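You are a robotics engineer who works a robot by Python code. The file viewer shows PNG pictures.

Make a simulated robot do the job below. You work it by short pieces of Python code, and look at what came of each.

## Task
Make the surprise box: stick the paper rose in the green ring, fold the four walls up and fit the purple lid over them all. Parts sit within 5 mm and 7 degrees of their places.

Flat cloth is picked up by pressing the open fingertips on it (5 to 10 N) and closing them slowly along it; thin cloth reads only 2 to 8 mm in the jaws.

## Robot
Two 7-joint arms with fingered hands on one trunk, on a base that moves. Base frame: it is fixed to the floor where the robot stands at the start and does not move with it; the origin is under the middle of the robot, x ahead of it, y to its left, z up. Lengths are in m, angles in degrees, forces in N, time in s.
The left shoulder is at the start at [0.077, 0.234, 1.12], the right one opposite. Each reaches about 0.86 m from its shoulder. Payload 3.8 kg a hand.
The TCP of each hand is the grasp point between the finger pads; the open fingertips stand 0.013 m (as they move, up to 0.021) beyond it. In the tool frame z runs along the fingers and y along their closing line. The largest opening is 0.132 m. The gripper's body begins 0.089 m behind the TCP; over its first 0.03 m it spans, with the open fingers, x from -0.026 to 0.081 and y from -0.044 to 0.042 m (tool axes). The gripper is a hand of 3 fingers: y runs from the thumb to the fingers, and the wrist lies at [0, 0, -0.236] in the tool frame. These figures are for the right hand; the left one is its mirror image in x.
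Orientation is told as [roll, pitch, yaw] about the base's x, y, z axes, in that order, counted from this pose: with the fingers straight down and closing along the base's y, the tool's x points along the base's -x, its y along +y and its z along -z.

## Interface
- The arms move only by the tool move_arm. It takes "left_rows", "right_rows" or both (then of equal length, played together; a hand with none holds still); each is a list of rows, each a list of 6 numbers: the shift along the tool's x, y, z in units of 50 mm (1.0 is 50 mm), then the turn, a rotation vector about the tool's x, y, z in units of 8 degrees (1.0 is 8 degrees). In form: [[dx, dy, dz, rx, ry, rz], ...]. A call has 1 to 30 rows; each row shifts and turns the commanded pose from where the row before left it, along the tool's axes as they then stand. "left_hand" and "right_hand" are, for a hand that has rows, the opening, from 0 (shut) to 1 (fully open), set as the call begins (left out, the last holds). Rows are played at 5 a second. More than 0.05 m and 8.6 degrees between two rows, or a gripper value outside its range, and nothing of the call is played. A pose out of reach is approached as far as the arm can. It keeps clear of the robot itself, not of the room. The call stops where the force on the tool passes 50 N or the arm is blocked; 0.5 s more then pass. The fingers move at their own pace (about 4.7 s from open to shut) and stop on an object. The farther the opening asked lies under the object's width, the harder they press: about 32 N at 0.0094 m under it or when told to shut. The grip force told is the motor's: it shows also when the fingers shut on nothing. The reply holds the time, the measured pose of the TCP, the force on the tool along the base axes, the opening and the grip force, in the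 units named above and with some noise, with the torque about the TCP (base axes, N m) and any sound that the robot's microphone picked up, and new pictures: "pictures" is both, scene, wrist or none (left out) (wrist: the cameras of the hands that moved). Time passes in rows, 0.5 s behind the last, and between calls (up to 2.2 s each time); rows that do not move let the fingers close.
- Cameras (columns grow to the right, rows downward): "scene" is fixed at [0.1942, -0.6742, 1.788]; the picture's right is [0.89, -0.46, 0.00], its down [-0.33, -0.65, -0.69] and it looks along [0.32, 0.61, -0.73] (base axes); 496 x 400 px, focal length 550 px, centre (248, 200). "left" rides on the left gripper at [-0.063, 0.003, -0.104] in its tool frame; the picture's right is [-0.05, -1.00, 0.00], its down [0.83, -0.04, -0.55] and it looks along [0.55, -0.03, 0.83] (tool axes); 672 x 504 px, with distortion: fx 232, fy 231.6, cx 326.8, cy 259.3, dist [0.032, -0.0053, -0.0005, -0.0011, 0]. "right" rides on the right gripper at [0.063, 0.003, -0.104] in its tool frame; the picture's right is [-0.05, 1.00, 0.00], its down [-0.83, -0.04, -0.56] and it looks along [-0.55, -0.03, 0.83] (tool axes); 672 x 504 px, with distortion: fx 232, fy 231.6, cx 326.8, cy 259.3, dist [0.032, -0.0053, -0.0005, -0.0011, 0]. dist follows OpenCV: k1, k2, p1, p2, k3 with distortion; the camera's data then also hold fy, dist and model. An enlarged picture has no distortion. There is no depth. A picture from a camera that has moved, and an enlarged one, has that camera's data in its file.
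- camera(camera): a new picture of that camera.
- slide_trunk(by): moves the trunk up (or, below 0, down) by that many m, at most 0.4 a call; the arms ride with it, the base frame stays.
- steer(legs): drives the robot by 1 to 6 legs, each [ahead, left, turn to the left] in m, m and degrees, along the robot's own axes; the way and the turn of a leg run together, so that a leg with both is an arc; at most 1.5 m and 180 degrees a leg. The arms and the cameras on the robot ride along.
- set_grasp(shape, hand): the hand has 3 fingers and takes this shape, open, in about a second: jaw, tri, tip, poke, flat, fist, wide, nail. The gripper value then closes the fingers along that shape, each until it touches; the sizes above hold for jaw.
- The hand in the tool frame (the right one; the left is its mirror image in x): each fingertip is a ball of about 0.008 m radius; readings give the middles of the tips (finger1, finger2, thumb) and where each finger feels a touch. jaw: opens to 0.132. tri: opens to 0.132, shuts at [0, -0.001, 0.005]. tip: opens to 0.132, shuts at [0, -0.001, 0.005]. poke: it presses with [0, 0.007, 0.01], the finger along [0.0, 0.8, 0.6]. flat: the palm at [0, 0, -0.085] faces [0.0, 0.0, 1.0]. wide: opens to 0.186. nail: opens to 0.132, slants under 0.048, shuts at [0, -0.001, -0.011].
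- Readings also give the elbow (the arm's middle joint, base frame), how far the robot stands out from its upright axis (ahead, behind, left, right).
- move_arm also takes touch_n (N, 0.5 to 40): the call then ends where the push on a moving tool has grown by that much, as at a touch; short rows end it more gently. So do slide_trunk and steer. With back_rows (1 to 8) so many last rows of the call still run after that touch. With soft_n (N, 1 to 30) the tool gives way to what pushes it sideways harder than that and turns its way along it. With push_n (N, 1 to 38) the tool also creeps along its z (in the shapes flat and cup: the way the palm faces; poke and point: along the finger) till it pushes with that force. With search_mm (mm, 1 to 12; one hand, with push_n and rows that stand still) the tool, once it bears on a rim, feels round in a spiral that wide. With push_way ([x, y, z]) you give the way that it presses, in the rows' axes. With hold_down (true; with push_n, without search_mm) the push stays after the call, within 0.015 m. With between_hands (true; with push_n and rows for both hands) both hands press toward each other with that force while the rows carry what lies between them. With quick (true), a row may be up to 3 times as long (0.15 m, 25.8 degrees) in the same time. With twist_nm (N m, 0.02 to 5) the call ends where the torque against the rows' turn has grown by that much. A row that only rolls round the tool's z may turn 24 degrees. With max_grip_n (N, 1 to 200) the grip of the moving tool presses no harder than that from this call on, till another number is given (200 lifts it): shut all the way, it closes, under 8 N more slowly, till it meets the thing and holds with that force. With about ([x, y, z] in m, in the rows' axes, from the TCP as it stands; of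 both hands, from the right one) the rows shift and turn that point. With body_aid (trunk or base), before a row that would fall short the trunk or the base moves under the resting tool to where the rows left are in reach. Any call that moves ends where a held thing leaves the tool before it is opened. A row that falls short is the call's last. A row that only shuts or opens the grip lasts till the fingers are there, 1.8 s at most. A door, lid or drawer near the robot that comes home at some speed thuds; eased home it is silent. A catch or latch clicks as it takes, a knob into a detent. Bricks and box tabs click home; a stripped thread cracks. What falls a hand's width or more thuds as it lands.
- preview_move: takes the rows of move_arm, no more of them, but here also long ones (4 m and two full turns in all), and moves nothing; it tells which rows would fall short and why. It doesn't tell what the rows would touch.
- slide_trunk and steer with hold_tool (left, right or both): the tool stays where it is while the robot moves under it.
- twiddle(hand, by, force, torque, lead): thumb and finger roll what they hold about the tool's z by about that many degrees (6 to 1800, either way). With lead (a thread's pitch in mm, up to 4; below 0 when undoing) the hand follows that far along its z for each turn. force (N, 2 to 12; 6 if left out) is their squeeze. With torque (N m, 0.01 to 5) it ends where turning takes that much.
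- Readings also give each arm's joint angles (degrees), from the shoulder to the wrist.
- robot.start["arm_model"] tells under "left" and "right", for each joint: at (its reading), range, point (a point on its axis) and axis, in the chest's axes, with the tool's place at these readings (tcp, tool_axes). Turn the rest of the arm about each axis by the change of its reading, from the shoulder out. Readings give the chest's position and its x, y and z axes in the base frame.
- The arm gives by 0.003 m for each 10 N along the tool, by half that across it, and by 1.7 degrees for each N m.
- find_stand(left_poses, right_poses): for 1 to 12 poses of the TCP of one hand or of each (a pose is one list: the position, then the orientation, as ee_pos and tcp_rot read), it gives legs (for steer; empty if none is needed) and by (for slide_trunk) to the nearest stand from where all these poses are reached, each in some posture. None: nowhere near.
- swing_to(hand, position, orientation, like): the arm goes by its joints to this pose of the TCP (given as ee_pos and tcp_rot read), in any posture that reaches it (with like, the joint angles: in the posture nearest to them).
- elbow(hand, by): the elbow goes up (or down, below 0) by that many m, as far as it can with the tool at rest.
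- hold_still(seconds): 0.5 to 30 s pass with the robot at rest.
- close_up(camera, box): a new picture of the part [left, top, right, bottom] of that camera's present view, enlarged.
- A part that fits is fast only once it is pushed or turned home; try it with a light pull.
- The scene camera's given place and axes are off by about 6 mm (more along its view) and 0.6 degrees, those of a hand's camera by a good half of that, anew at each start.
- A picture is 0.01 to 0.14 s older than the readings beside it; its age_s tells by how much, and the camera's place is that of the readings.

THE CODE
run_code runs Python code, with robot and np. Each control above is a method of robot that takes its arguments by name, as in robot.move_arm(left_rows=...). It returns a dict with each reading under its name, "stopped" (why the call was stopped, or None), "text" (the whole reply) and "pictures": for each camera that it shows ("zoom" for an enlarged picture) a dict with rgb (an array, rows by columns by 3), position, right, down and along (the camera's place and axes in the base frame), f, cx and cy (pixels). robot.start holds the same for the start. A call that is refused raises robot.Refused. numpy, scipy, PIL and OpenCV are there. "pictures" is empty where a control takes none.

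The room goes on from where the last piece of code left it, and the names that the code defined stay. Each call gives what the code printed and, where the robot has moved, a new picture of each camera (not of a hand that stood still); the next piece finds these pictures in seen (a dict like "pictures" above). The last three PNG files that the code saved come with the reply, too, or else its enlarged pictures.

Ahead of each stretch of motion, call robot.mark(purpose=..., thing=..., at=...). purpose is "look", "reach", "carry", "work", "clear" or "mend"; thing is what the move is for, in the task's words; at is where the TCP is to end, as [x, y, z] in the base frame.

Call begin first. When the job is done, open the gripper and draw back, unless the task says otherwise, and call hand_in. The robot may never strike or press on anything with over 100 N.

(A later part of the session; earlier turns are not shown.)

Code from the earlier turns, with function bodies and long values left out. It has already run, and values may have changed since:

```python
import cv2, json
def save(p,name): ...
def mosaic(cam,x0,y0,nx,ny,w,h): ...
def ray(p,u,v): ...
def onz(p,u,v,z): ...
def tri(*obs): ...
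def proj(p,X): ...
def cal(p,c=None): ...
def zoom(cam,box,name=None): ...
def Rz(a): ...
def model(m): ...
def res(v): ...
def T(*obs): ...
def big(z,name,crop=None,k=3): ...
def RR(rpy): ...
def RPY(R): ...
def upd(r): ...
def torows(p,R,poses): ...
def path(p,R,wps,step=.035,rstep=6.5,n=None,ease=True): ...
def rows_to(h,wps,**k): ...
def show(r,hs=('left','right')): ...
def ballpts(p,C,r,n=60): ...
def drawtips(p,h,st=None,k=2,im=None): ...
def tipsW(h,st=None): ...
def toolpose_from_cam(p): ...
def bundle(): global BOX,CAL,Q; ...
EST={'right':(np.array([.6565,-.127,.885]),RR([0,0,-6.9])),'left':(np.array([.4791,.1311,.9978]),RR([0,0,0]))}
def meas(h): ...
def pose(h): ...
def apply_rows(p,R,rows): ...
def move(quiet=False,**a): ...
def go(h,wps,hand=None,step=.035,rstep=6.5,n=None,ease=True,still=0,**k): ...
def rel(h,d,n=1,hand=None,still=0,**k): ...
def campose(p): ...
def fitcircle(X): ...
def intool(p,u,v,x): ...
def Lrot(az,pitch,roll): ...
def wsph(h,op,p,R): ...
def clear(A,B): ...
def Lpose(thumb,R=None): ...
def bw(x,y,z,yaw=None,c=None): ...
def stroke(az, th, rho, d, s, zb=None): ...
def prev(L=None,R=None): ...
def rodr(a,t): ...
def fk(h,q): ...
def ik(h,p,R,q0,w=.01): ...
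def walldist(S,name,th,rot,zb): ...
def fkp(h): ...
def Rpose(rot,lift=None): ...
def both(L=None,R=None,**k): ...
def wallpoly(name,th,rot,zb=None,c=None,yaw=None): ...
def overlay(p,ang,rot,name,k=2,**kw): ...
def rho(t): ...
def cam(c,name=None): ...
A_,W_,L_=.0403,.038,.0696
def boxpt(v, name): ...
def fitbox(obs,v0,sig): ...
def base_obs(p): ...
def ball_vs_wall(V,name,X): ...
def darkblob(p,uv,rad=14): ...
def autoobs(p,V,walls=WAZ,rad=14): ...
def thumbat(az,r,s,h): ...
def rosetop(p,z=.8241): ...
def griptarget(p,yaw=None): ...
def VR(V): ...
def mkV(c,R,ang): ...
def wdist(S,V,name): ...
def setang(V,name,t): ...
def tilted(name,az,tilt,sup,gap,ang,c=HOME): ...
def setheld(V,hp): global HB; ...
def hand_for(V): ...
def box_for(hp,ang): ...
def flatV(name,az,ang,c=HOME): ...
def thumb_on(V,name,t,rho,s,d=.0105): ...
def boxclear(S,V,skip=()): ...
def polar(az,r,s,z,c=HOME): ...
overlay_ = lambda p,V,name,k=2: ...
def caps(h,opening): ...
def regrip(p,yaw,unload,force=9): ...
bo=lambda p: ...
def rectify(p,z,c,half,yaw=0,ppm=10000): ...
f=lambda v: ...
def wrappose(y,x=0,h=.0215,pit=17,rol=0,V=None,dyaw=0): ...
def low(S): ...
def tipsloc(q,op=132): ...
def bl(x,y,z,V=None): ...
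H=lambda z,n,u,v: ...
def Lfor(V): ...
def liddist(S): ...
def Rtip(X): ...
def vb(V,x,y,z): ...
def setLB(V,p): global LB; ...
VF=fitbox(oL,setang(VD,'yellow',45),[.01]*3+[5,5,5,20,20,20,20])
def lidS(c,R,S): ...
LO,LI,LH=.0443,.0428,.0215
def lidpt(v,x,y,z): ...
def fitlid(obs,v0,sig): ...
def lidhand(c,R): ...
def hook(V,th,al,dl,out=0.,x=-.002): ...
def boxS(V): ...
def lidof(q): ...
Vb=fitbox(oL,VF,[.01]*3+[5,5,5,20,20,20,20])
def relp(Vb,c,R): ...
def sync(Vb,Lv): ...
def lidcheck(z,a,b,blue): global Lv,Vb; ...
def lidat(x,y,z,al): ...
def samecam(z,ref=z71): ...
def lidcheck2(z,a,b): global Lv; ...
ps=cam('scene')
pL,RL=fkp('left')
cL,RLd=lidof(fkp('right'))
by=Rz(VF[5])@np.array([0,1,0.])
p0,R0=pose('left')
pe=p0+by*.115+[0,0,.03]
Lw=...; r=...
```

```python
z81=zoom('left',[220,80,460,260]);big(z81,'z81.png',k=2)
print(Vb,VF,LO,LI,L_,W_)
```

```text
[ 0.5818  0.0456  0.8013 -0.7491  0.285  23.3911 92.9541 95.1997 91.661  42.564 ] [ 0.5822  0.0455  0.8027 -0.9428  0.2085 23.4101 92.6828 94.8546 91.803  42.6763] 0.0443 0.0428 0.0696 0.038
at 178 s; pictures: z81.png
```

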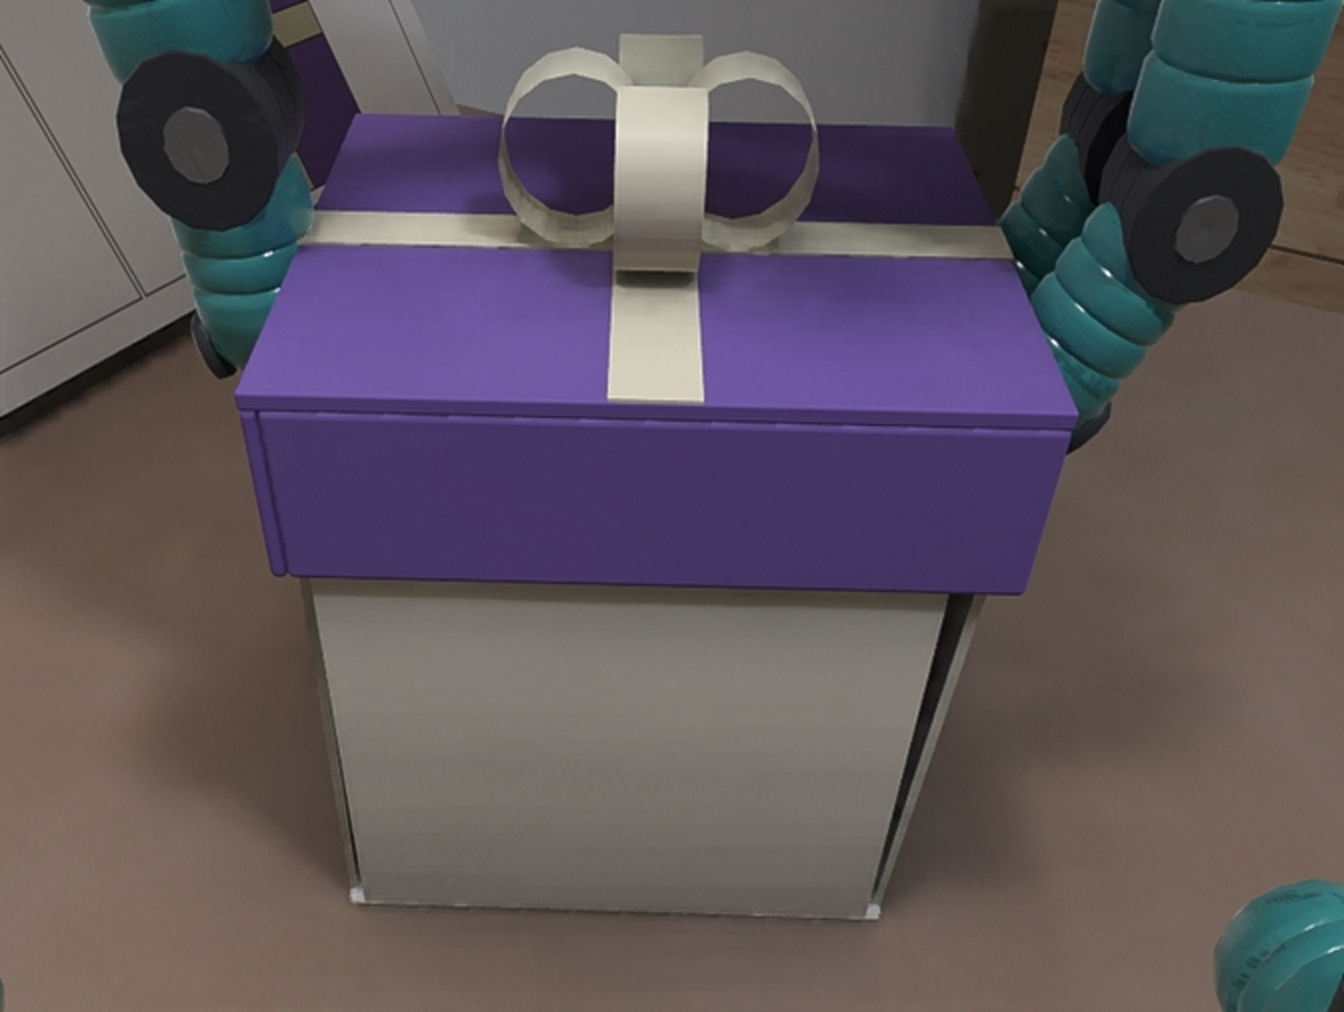

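```python
print(A_)
c,R=lidof(fkp('right'))
Lv=fitlid([H(z81,(LO,LO,.0215),238,396),H(z81,(-LO,LO,.0215),1076,416),H(z81,(LO,-LO,.0215),358,114),H(z81,(-LO,-LO,.0215),953,128),H(z81,(LO,LO,0),271,575),H(z81,(-LO,LO,0),1028,595)],mkV(c,R,[]),[.005]*3+[2,2,2])
v0=VF.copy();v0[3:5]=0;v0[6:]=89
V2=fitbox([H(z81,(.04,.04),351,891),H(z81,(-.04,.04),880,907)],v0,[.005,.005,.001,.3,.3,3,1,1,1,1])
print(relp(V2,Lv[:3],VR(Lv)), relp(VF,c,R), mkV(c,R,[]))
```

```text
0.0403
lid [ 0.5814  0.0452  0.8579 -0.4634  0.347  23.3931] [-0.6 -0.5  1.  -0.2 -0.2  0.2  0.3 -0.   1.1  0.5 -1.9  0.1]
fit [ 0.5828  0.0479  0.8026 -0.0066  0.0035 23.505  89.     89.     89.     89.    ] 
 res [-0. -0.  0. -0.]
[-2.4 -1.9 55.3 -0.5  0.3 -0.1] [-0.6 -0.9 57.2  0.9 -0.   0.3] [ 0.5819  0.0454  0.8599 -0.0748  0.1909 23.7052]
at 178 s; pictures: none, as the robot has not moved
```

```python
z82=zoom('right',[190,120,470,330]);big(z82,'z82.png',k=2)
u,v=proj(cal(ps),np.array([0.59,0.02,0.84]))
zs=zoom('scene',[u-40,v-35,u+40,v+35]);big(zs,'s82.png',k=2)
```

```text
at 178 s; pictures: z82.png, s82.png
```

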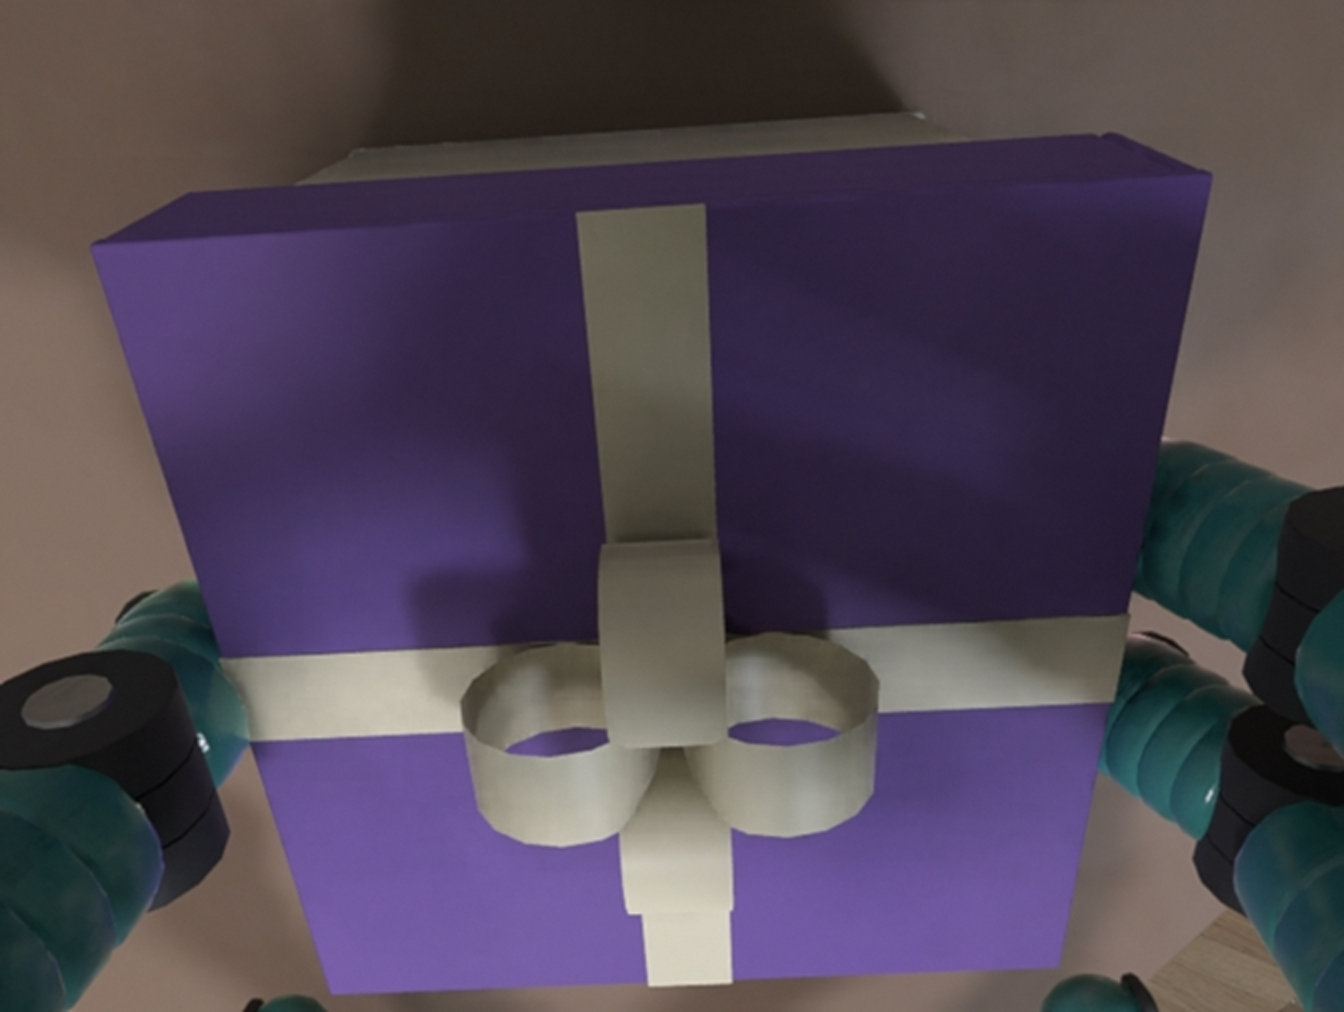

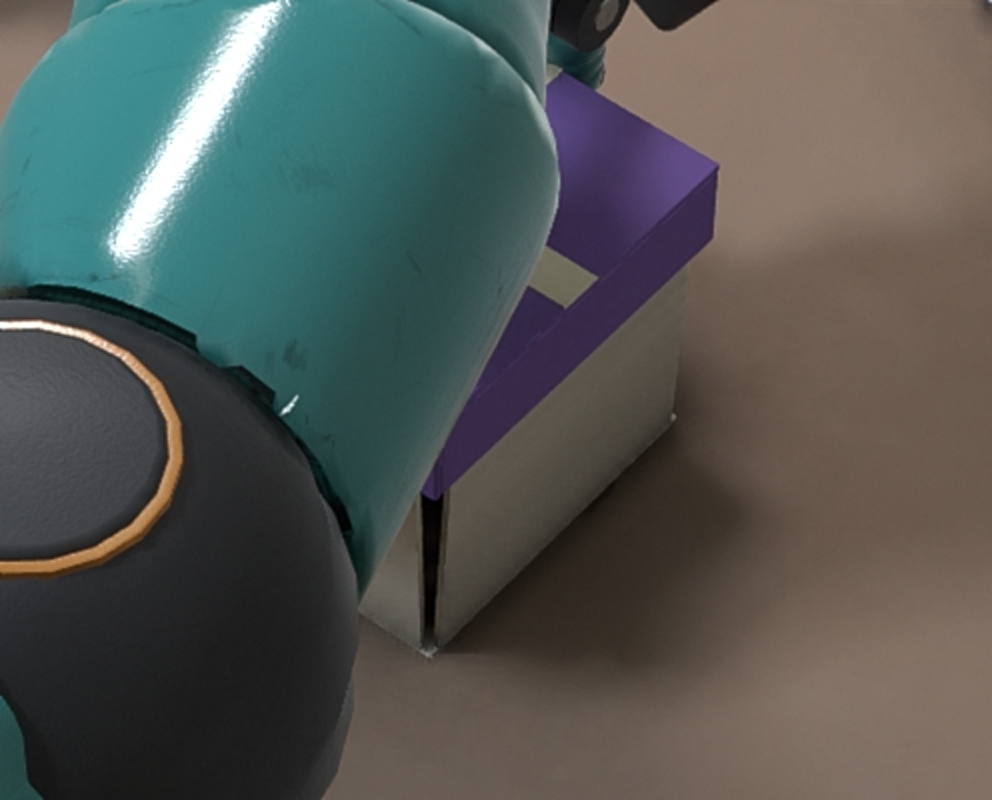

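```python
Lr=fitlid([H(z82,(LO,-LO,.0215),92,245),H(z82,(-LO,-LO,.0215),1213,175),H(z82,(LO,LO,.0215),329,994),H(z82,(-LO,LO,.0215),1058,966),H(z82,(LO,-LO,0),189,192),H(z82,(-LO,-LO,0),1117,131)],mkV(c,R,[]),[.005]*3+[2,2,2])
v0=VF.copy();v0[3:5]=0;v0[6:]=89
V3=fitbox([H(z82,(.04,-.04),347,151),H(z82,(-.04,-.04),926,114)],v0,[.005,.005,.003,.3,.3,3,1,1,1,1])
print(relp(V3,Lr[:3],VR(Lr)))
```

```text
lid [ 0.583   0.0458  0.8584  0.0546  0.347  23.4433] [ 0.1 -0.5 -0.2 -0.4  0.6 -0.2 -0.   0.  -0.8  0.3  0.4  0.9]
fit [ 0.5849  0.0468  0.8037 -0.0067 -0.0013 23.3551 89.     89.     89.     89.    ] 
 res [ 0.1  0.  -0.  -0. ]
[-2.2 -0.2 54.7  0.1  0.3  0.1]
at 178 s; pictures: none, as the robot has not moved
```

```python
p1,R1=pose('right');d=Rz(23.4)@np.array([.0023,.0007,0])
robot.mark(purpose="work",thing="purple lid",at=(p1+d+[0,0,-.007]).round(4).tolist())
Rw=[(p1+d*.5+[0,0,-.0012],R1),(p1+d+[0,0,-.0026],R1)]+[(p1+d+[0,0,-.0026-.0008*i],R1) for i in range(1,9)]
r=both(R=Rw,touch_n=4.5)
z83=zoom('left',[220,80,460,260]);big(z83,'z83.png',k=2)
```

```text
t 180.2 stopped: None
   right_ee_pos: [0.5835, 0.0464, 0.8673]
   right_tcp_rot: [0.1, 0.3, 113.2]
   right_wrist_force: [-0.2, -0.3, 4.0]
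   right_moment: [0.0, -0.01, -0.04]
   right_width: 0.082
   right_gripper_force: 6.9
   right_fingertips: [[0.0123, 0.0491, 0.0048], [-0.0121, 0.0486, 0.0048], [0.0006, -0.0519, 0.0037]]
   right_touch: [[0.0108, 0.0425, 0.0053], [-0.0114, 0.0426, 0.0056], [0.0, -0.0462, 0.0034]]
   right_joint angles: [110.7, 19.8, -72.3, 53.8, 86.8, -90.4, -145.9]
   right joints allow a turn about the tool's z of: [320.0, -20.0]
   cmd right [0.5821 0.0474 0.8648] [  -4.3  -73.5 -176.8]
   fk right [0.5828 0.0463 0.8669] [  -4.4  -73.4 -176.5]
at 180 s; pictures: scene, right, z83.png
```

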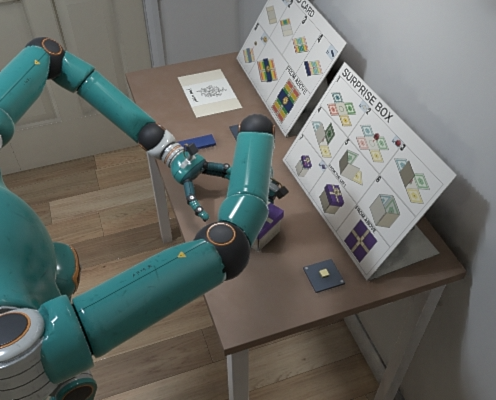

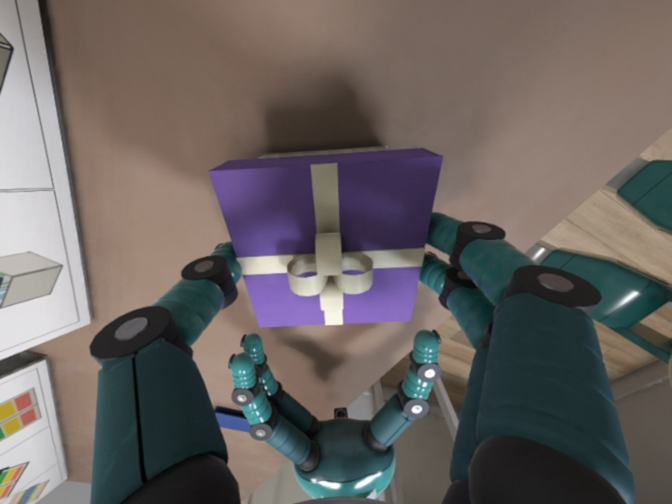

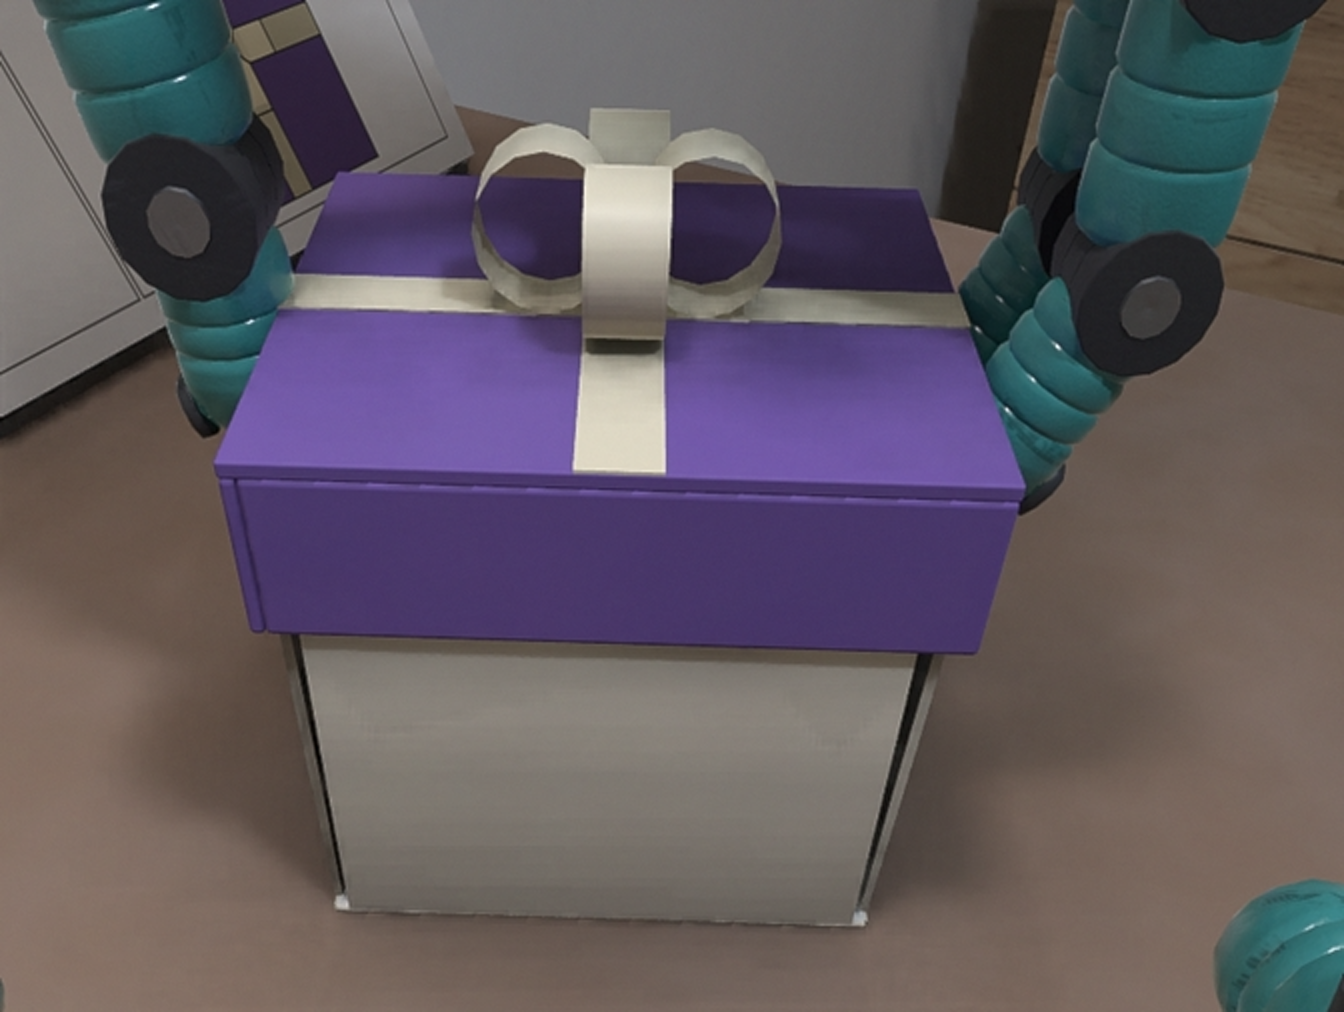

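```python
c,R=lidof(fkp('right'))
Lv=fitlid([H(z83,(LO,LO,.0215),215,463),H(z83,(-LO,LO,.0215),1025,486),H(z83,(LO,-LO,.0215),338,172),H(z83,(-LO,-LO,.0215),917,190),H(z83,(LO,LO,0),249,632),H(z83,(-LO,LO,0),980,655)],mkV(c,R,[]),[.005]*3+[2,2,2])
V2=fitbox([H(z83,(.04,.04),336,899),H(z83,(-.04,.04),868,915)],v0,[.005,.005,.003,.3,.3,3,1,1,1,1])
print(relp(V2,Lv[:3],VR(Lv)), mkV(c,R,[]))
z84=zoom('right',[190,120,470,330]);big(z84,'z84.png',k=2)
```

```text
lid [ 0.5843  0.0478  0.8506 -0.1629 -0.0712 23.538 ] [-0.5 -0.2  0.6  0.5 -0.3  0.3  0.3 -0.1  0.7 -0.  -0.8 -0.5]
fit [ 0.5839  0.0502  0.8027  0.0002  0.0062 23.4765 89.     89.     89.     89.    ] 
 res [ 0.1 -0.  -0.   0. ]
[-0.5 -2.4 47.9 -0.2 -0.1  0.1] [ 0.5846  0.0469  0.8512 -0.0667  0.0883 23.6145]
at 180 s; pictures: z84.png
```

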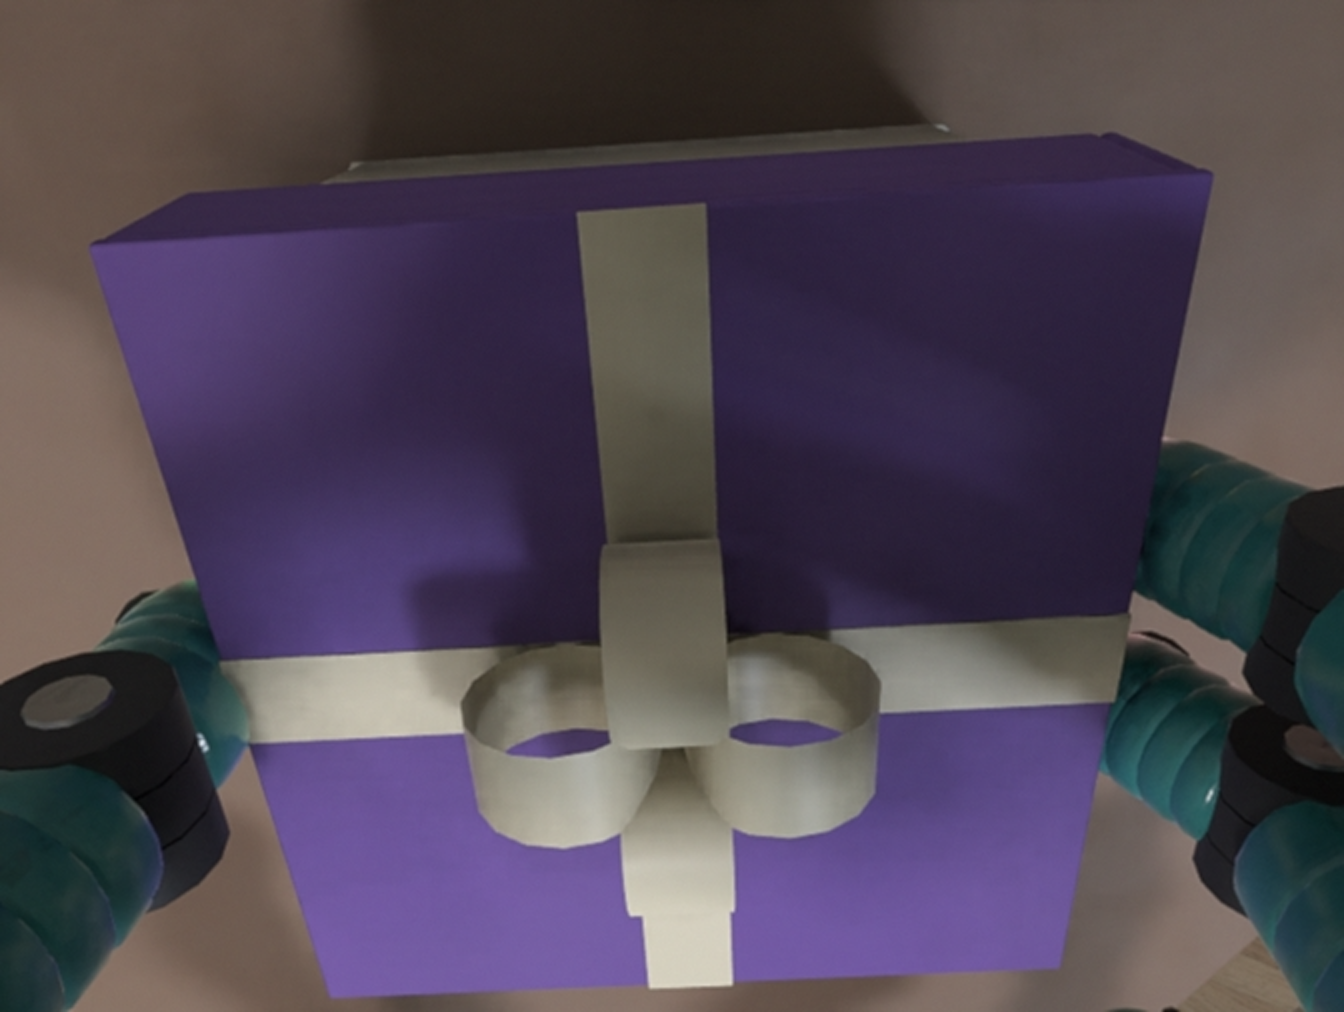

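```python
p1,R1=pose('right')
robot.mark(purpose="work",thing="purple lid",at=[0.5835,0.0464,0.867])
r=both(R=[(p1+[0,0,-.0006],R1),(p1+[0,0,-.0012],R1)])
z85=zoom('left',[220,80,460,260]);big(z85,'z85.png',k=2)
```

```text
t 180.7 stopped: None
   right_ee_pos: [0.5835, 0.0464, 0.8672]
   right_tcp_rot: [0.1, 0.3, 113.2]
   right_wrist_force: [-0.3, 0.6, 3.8]
   right_moment: [0.05, -0.08, -0.02]
   right_width: 0.082
   right_gripper_force: 7.0
   right_fingertips: [[0.0123, 0.0491, 0.0048], [-0.0121, 0.0486, 0.0048], [0.0006, -0.0519, 0.0037]]
   right_touch: [[0.011, 0.043, 0.0043], [-0.0128, 0.0435, 0.0049], [0.0002, -0.046, 0.0026]]
   right_joint angles: [110.7, 19.8, -72.3, 53.8, 86.8, -90.4, -145.9]
   right joints allow a turn about the tool's z of: [320.0, -20.0]
   cmd right [0.5821 0.0474 0.8636] [  -4.3  -73.5 -176.8]
   fk right [0.5827 0.0463 0.8669] [  -4.4  -73.4 -176.5]
at 181 s; pictures: scene, z85.png
```

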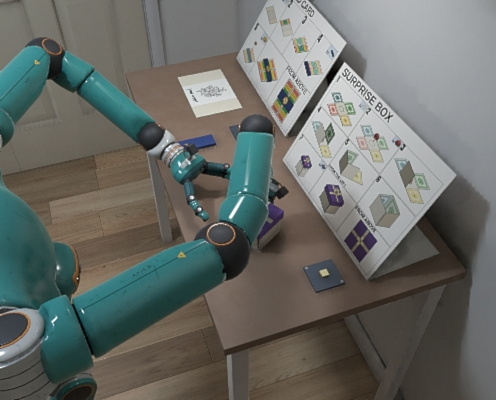

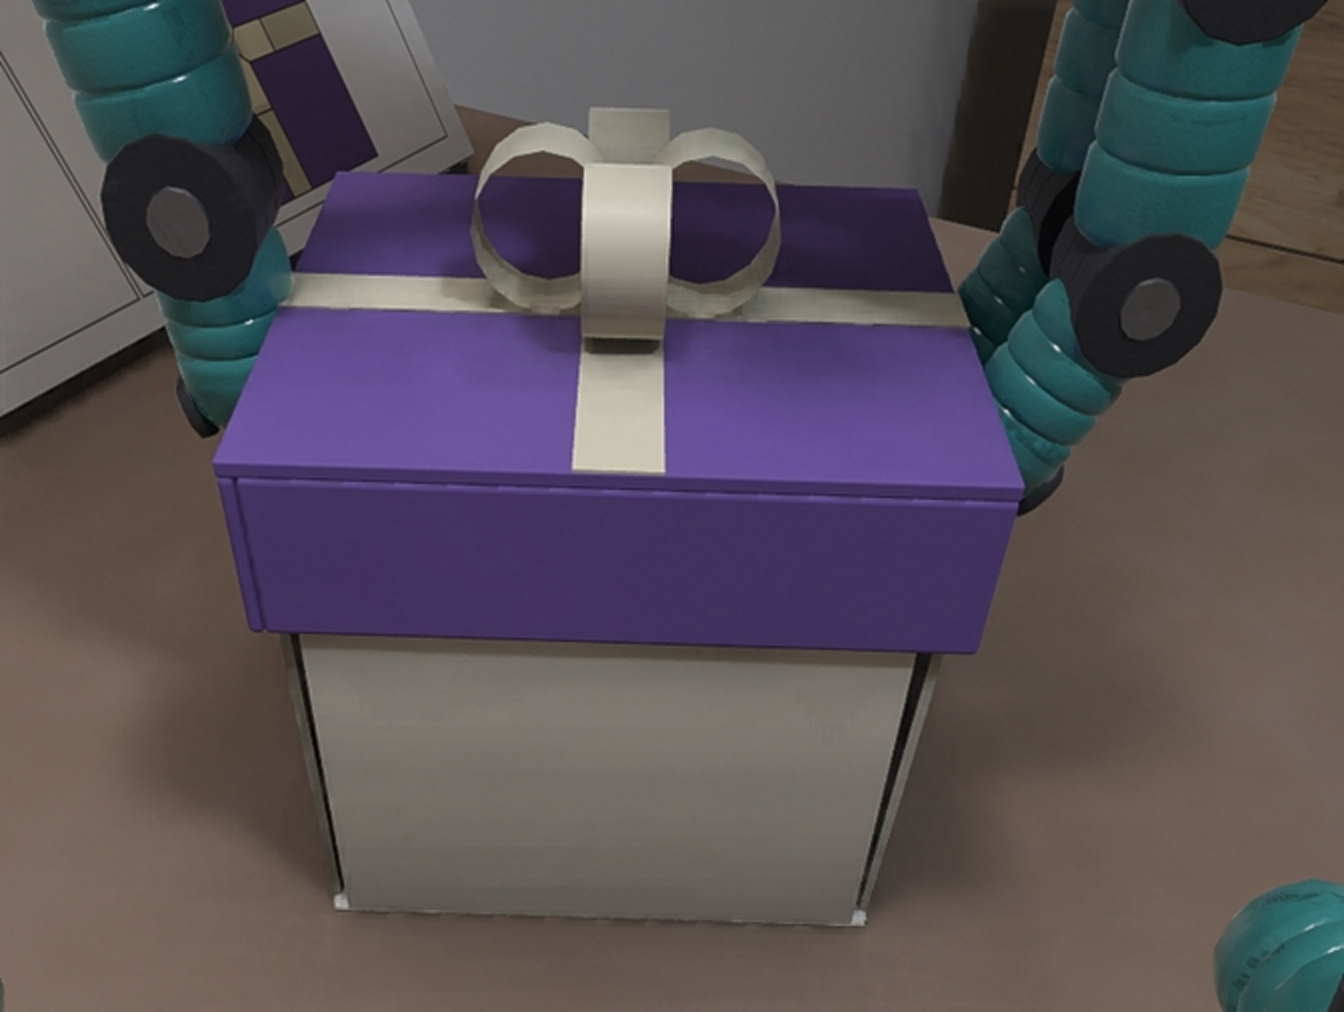

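```python
r=move(right_rows=[[0]*6]*4,push_n=8)
z86=zoom('left',[220,80,460,260]);big(z86,'z86.png',k=2)
```

```text
t 181.8 stopped: None
   right_ee_pos: [0.5833, 0.0464, 0.8649]
   right_tcp_rot: [0.1, 0.3, 113.2]
   right_wrist_force: [0.1, -0.5, 6.2]
   right_mean force: [-0.12, -0.12, 5.59]
   right_moment: [-0.02, 0.0, -0.01]
   right_width: 0.0818
   right_gripper_force: 6.9
   right_fingertips: [[0.0123, 0.0491, 0.0048], [-0.0121, 0.0486, 0.0048], [0.0002, -0.0531, 0.004]]
   right_touch: [[0.0112, 0.0427, 0.0048], [-0.0125, 0.0427, 0.0044], [-0.0003, -0.0462, 0.003]]
   right_joint angles: [110.5, 19.7, -72.3, 53.7, 86.6, -90.3, -146.0]
   right joints allow a turn about the tool's z of: [320.0, -20.0]
   cmd right [0.5833 0.0464 0.8649] [-110.1  -21.6 -149.3]
at 182 s; pictures: scene, z86.png
```

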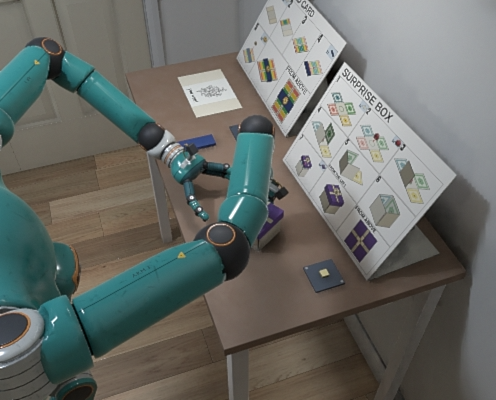

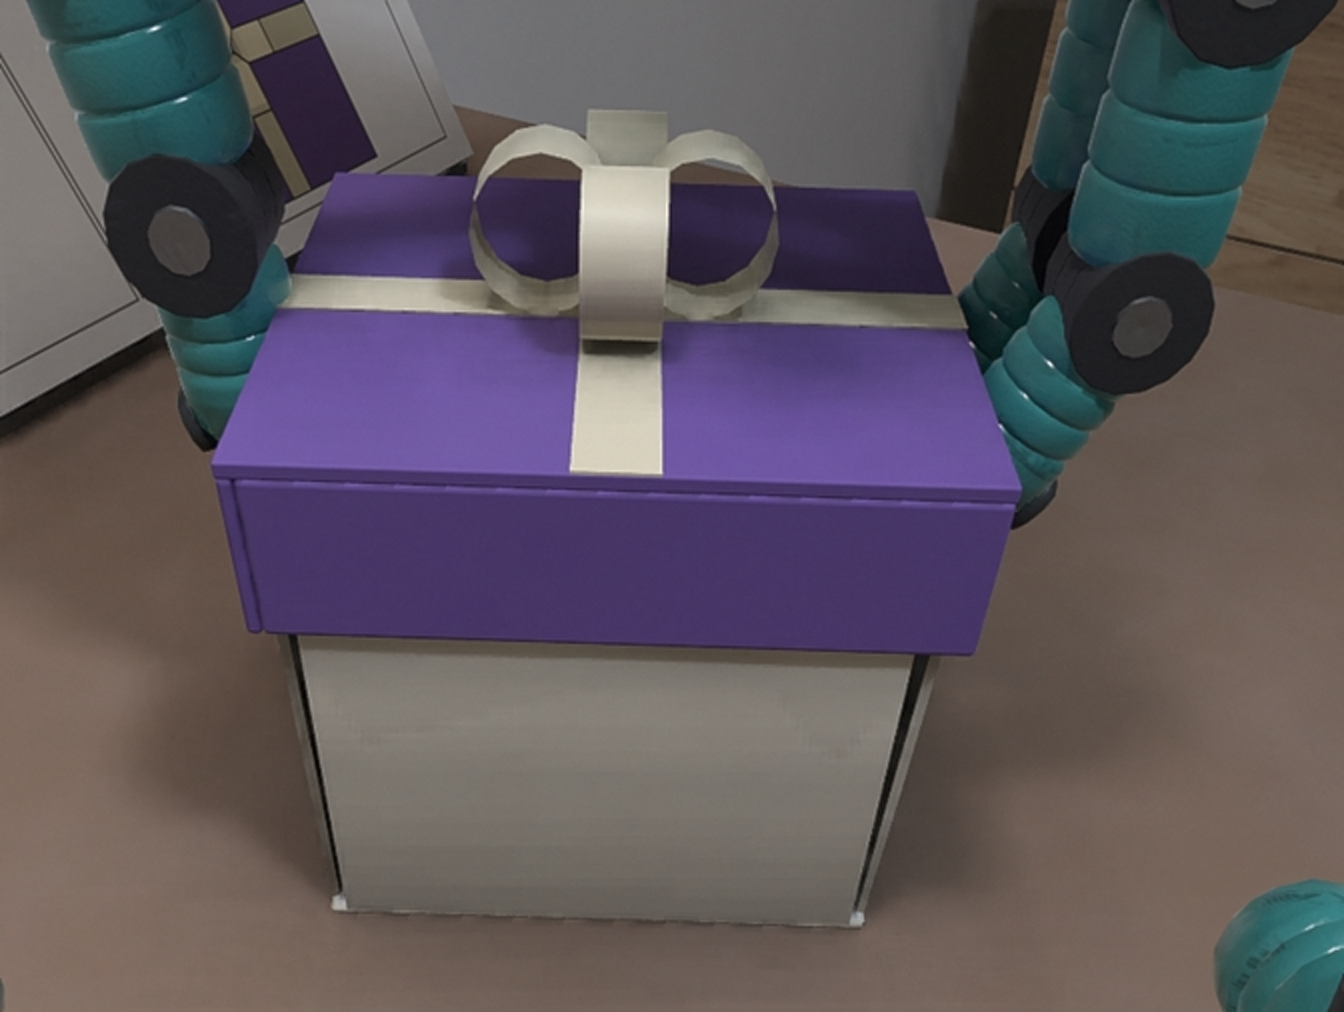

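```python
p1,R1=pose('right');p0,R0=pose('left')
pr_=p1+[-.07,-.03,.135];pl_=p0+by*.05+[-.02,0,.06]
Rw=path(p1,R1,[(p1+[0,0,.07],None),(pr_,None)],n=9)
Lw=path(p0,R0,[(pl_,None)],n=9)
pv=prev(L=Lw,R=Rw);print(pv)
print([round(1000*clear(wsph('left',121,*a),wsph('right',120,*b))) for a,b in zip(Lw,Rw)])
if pv==['every row is in reach']:
    robot.mark(purpose="clear",thing="purple lid",at=pr_.round(4).tolist())
    r=move(right_rows=[[0]*6],right_hand=0.95,quiet=True);print(r['right_width'],r['right_wrist_force'],r['stopped'])
    if r['right_width']>0.108:
        r=both(L=Lw,R=Rw,left_hand=1.0,right_hand=1.0)
```

```text
['every row is in reach']
[36, 46, 59, 72, 81, 86, 91, 96, 101]
0.1241 [0.2, -0.8, -0.6] None
t 186.1 stopped: None
   left_ee_pos: [0.5055, 0.1821, 0.9145]
   left_tcp_rot: [5.8, -73.7, -71.7]
   left_wrist_force: [-0.2, 0.2, -0.1]
   left_moment: [0.05, 0.03, 0.02]
   left_width: 0.1314
   left_gripper_force: 0.1
   left_fingertips: [[-0.0124, 0.0741, 0.0053], [0.0115, 0.0733, 0.0052], [-0.0004, -0.0752, 0.004]]
   left_joint angles: [97.4, 92.9, -105.0, 113.3, -146.0, -29.4, -49.6]
   right_ee_pos: [0.5078, 0.134, 0.9672]
   right_tcp_rot: [0.2, 0.3, 113.2]
   right_wrist_force: [0.2, -0.5, -0.5]
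   right_moment: [0.03, 0.02, 0.02]
   right_width: 0.1306
   right_gripper_force: 0.1
   right_fingertips: [[0.0123, 0.0747, 0.0053], [-0.0124, 0.0745, 0.0051], [0.0005, -0.0752, 0.0039]]
   right_joint angles: [121.9, 12.9, -67.4, 56.8, 91.8, -99.1, -132.7]
   left joints allow a turn about the tool's z of: [130.0, -240.0]
   right joints allow a turn about the tool's z of: [300.0, -40.0]
   cmd left [0.5063 0.182  0.9142] [-110.4  -21.5   97.6]
   cmd right [0.5133 0.0164 0.9999] [-110.1  -21.6 -149.3]
   fk left [0.5059 0.1829 0.9149] [-110.3  -21.1   97.6]
   fk right [0.5092 0.1335 0.9686] [  -4.2  -73.4 -176.6]
at 186 s; pictures: scene, right, left
```

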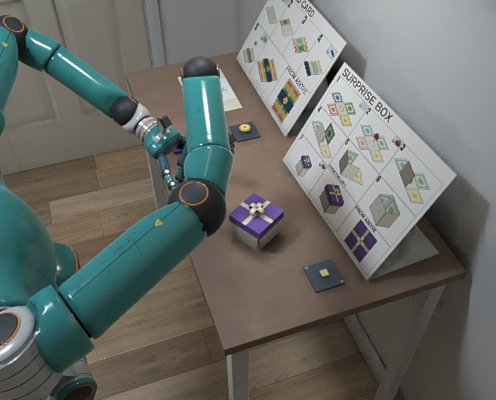

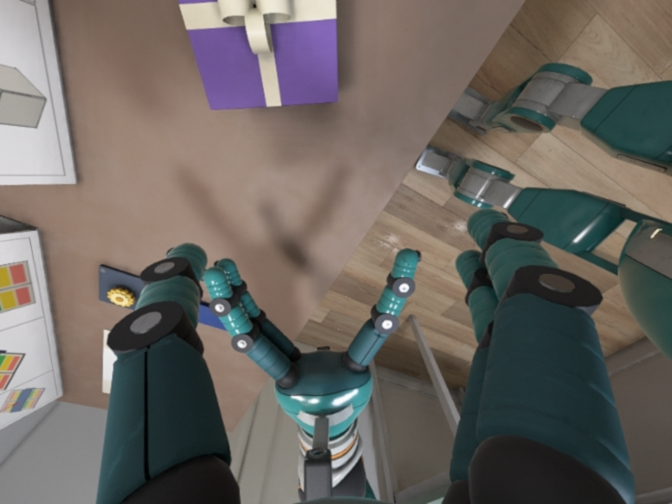

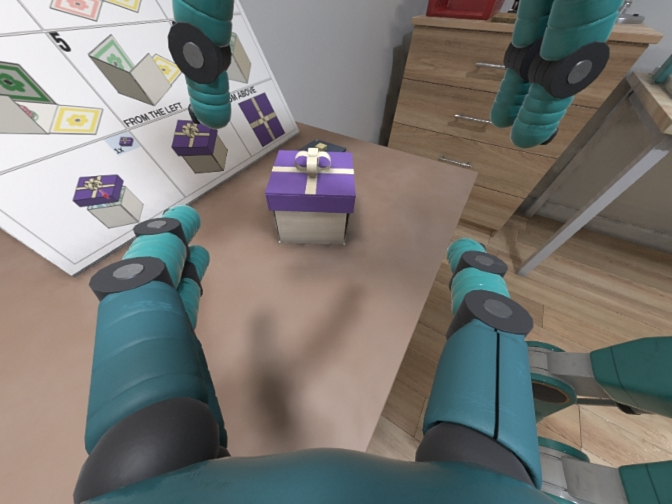

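```python
R0=np.diag([-1.,1,-1])
Rt=RR([0.1,0.3,113.2]);M=Rt@R1.T
cl,Rl=Lv[:3],VR(Lv)
pa=[p1]+[p1+M@(q[0]-p1) for q in Rw];La=[(p0,Lw[0][1])]+Lw
for i in range(len(pa)-1):
    for t in (0.5,1):
        p=pa[i]*(1-t)+pa[i+1]*t;l=La[i][0]*(1-t)+La[i+1][0]*t
        S=wsph('right',124,p,Rt);print(p.round(3),'lid',round(1000*lidS(cl,Rl,S).min()),'left',round(1000*clear(S,wsph('left',124,l,La[0][1]))),'table',low(S))
EST['right']=meas('right');EST['left']=meas('left')
z87=zoom('left',[232,135,392,255]);big(z87,'z87.png',k=2)
zs=zoom('scene',[212,185,300,256]);big(zs,'s87.png',k=2)
```

```text
[0.581 0.052 0.867] lid 12 left 59 table 52.0
[0.578 0.058 0.869] lid 13 left 55 table 53.9
[0.574 0.066 0.871] lid 14 left 49 table 56.5
[0.571 0.074 0.874] lid 14 left 43 table 59.1
[0.566 0.083 0.877] lid 15 left 37 table 62.1
[0.562 0.092 0.88 ] lid 16 left 30 table 65.0
[0.558 0.101 0.883] lid 20 left 25 table 67.9
[0.554 0.109 0.885] lid 24 left 19 table 70.8
[0.55  0.116 0.891] lid 31 left 16 table 76.5
[0.545 0.123 0.897] lid 39 left 12 table 82.2
[0.54  0.126 0.906] lid 48 left 12 table 91.5
[0.534 0.13  0.915] lid 57 left 13 table 100.8
[0.529 0.132 0.926] lid 65 left 17 table 111.4
[0.524 0.134 0.937] lid 75 left 21 table 122.0
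[0.519 0.134 0.946] lid 83 left 25 table 131.6
[0.515 0.134 0.956] lid 92 left 31 table 141.3
[0.512 0.134 0.963] lid 98 left 35 table 148.1
[0.509 0.133 0.97 ] lid 104 left 40 table 155.0
at 186 s; pictures: z87.png, s87.png
```

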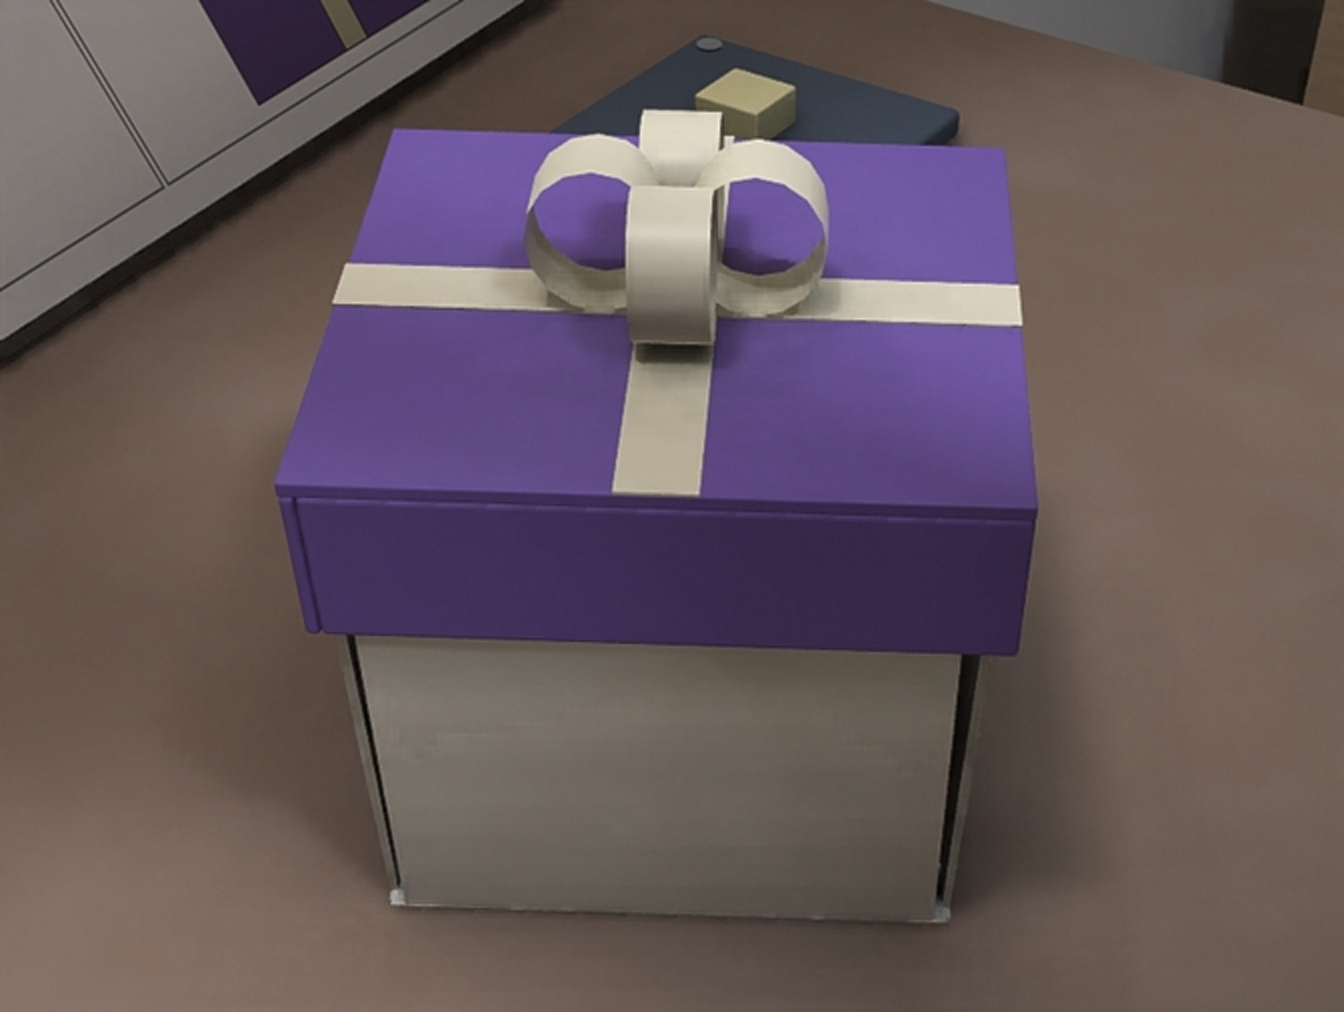

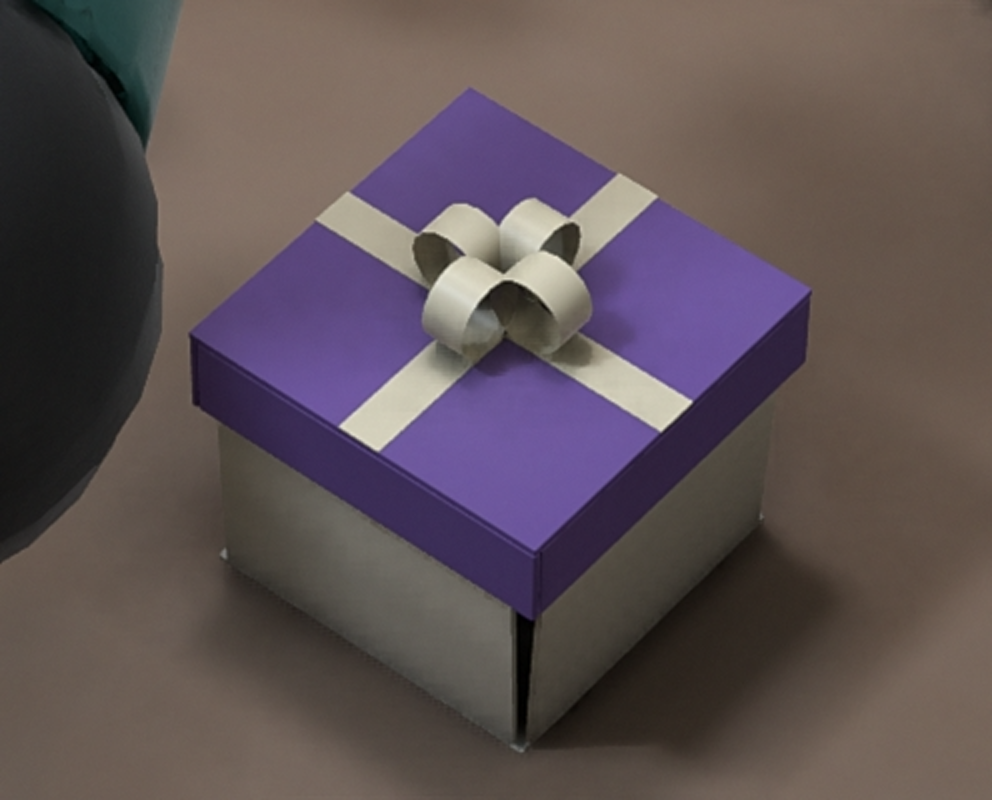

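```python
Lf=fitlid([H(z87,(LO,LO,.0215),276,485),H(z87,(-LO,LO,.0215),1038,508),H(z87,(LO,-LO,.0215),393,128),H(z87,(-LO,-LO,.0215),1003,149),H(z87,(LO,LO,0),305,633),H(z87,(-LO,LO,0),1019,656)],Lv,[.005]*3+[3,3,3])
Vf=fitbox([H(z87,(.04,.04),390,896),H(z87,(-.04,.04),950,912)],v0,[.005,.005,.003,.3,.3,3,1,1,1,1])
print('left cam',relp(Vf,Lf[:3],VR(Lf)))
Ls=fitlid([H(zs,(LO,LO,.0215),471,87),H(zs,(-LO,LO,.0215),189,333),H(zs,(LO,-LO,.0215),812,291),H(zs,(-LO,-LO,.0215),537,551),H(zs,(-LO,-LO,0),535,621),H(zs,(-LO,LO,0),192,404),H(zs,(LO,-LO,0),807,361)],Lv,[.003]*3+[3,3,3])
Vs=fitbox([H(zs,(-.04,.04),220,554),H(zs,(-.04,-.04),522,749),H(zs,(.04,-.04),765,517)],v0,[.005,.005,.001,.3,.3,3,1,1,1,1])
print('scene cam',relp(Vs,Ls[:3],VR(Ls)))
a=robot.start['pictures']['scene']['rgb'];b=cam('scene')['rgb']
save(cv2.resize(np.hstack([a,b]),None,fx=1.5,fy=1.5,interpolation=cv2.INTER_CUBIC),'cmp.png')
```

```text
lid [ 0.5854  0.0469  0.8518 -0.2631 -0.2088 23.7245] [-0.5 -0.4  0.3  0.4 -0.2  0.3  0.1 -0.2  0.6  0.1 -0.4 -0.1]
fit [ 0.5845  0.0502  0.8046  0.0128  0.0018 23.7418 89.     89.     89.     89.    ] 
 res [ 0.2 -0.  -0.2  0. ]
left cam [-0.5 -3.4 47.2 -0.3 -0.2 -0. ]
lid [ 0.585   0.0477  0.8506  0.0352  0.214  23.5118] [-0.6  0.3  0.6 -0.2  0.4 -0.6 -0.2  0.1 -0.3  0.4  0.  -0.2  0.1  0.1]
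fit [ 0.5839  0.0476  0.8032 -0.0439  0.0673 23.2186 89.     89.     89.     89.    ] 
 res [ 1.6 -0.1 -0.3  0.4 -1.2 -0.2]
scene cam [ 1.  -0.3 47.5  0.1  0.1  0.3]
at 186 s; pictures: cmp.png
```

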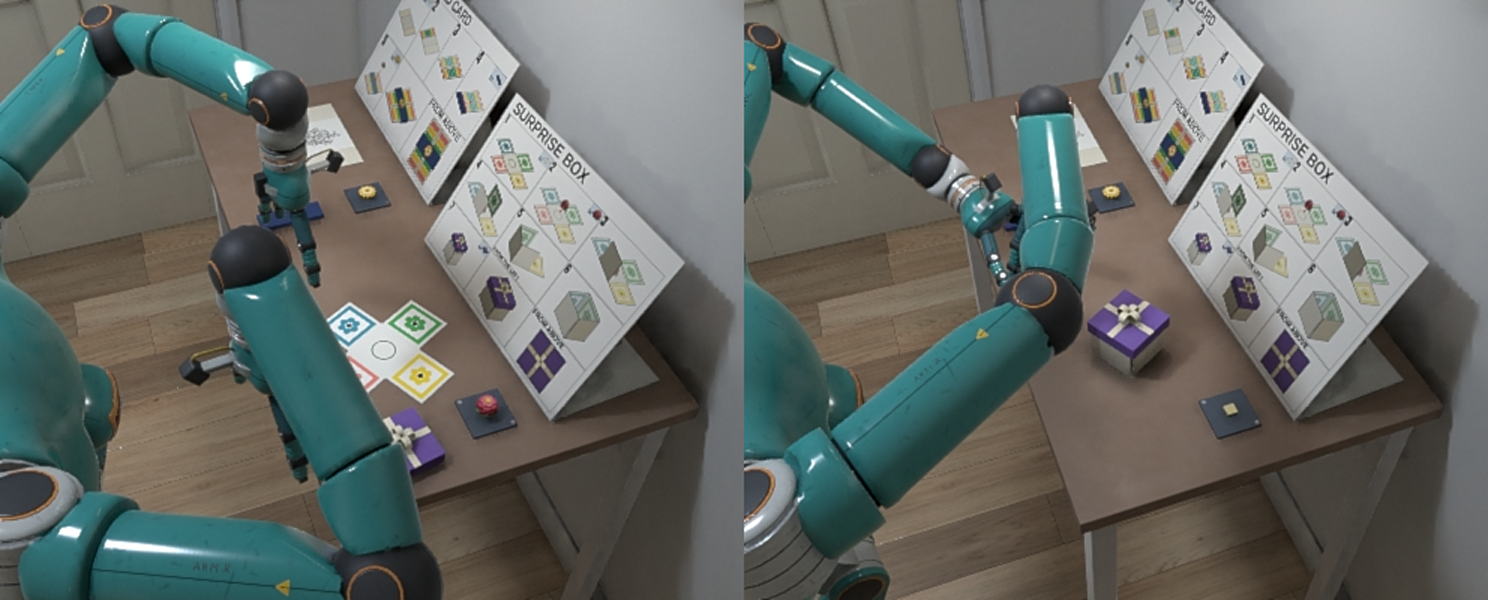

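Request:
hand_in()

```text
Handed in.
```

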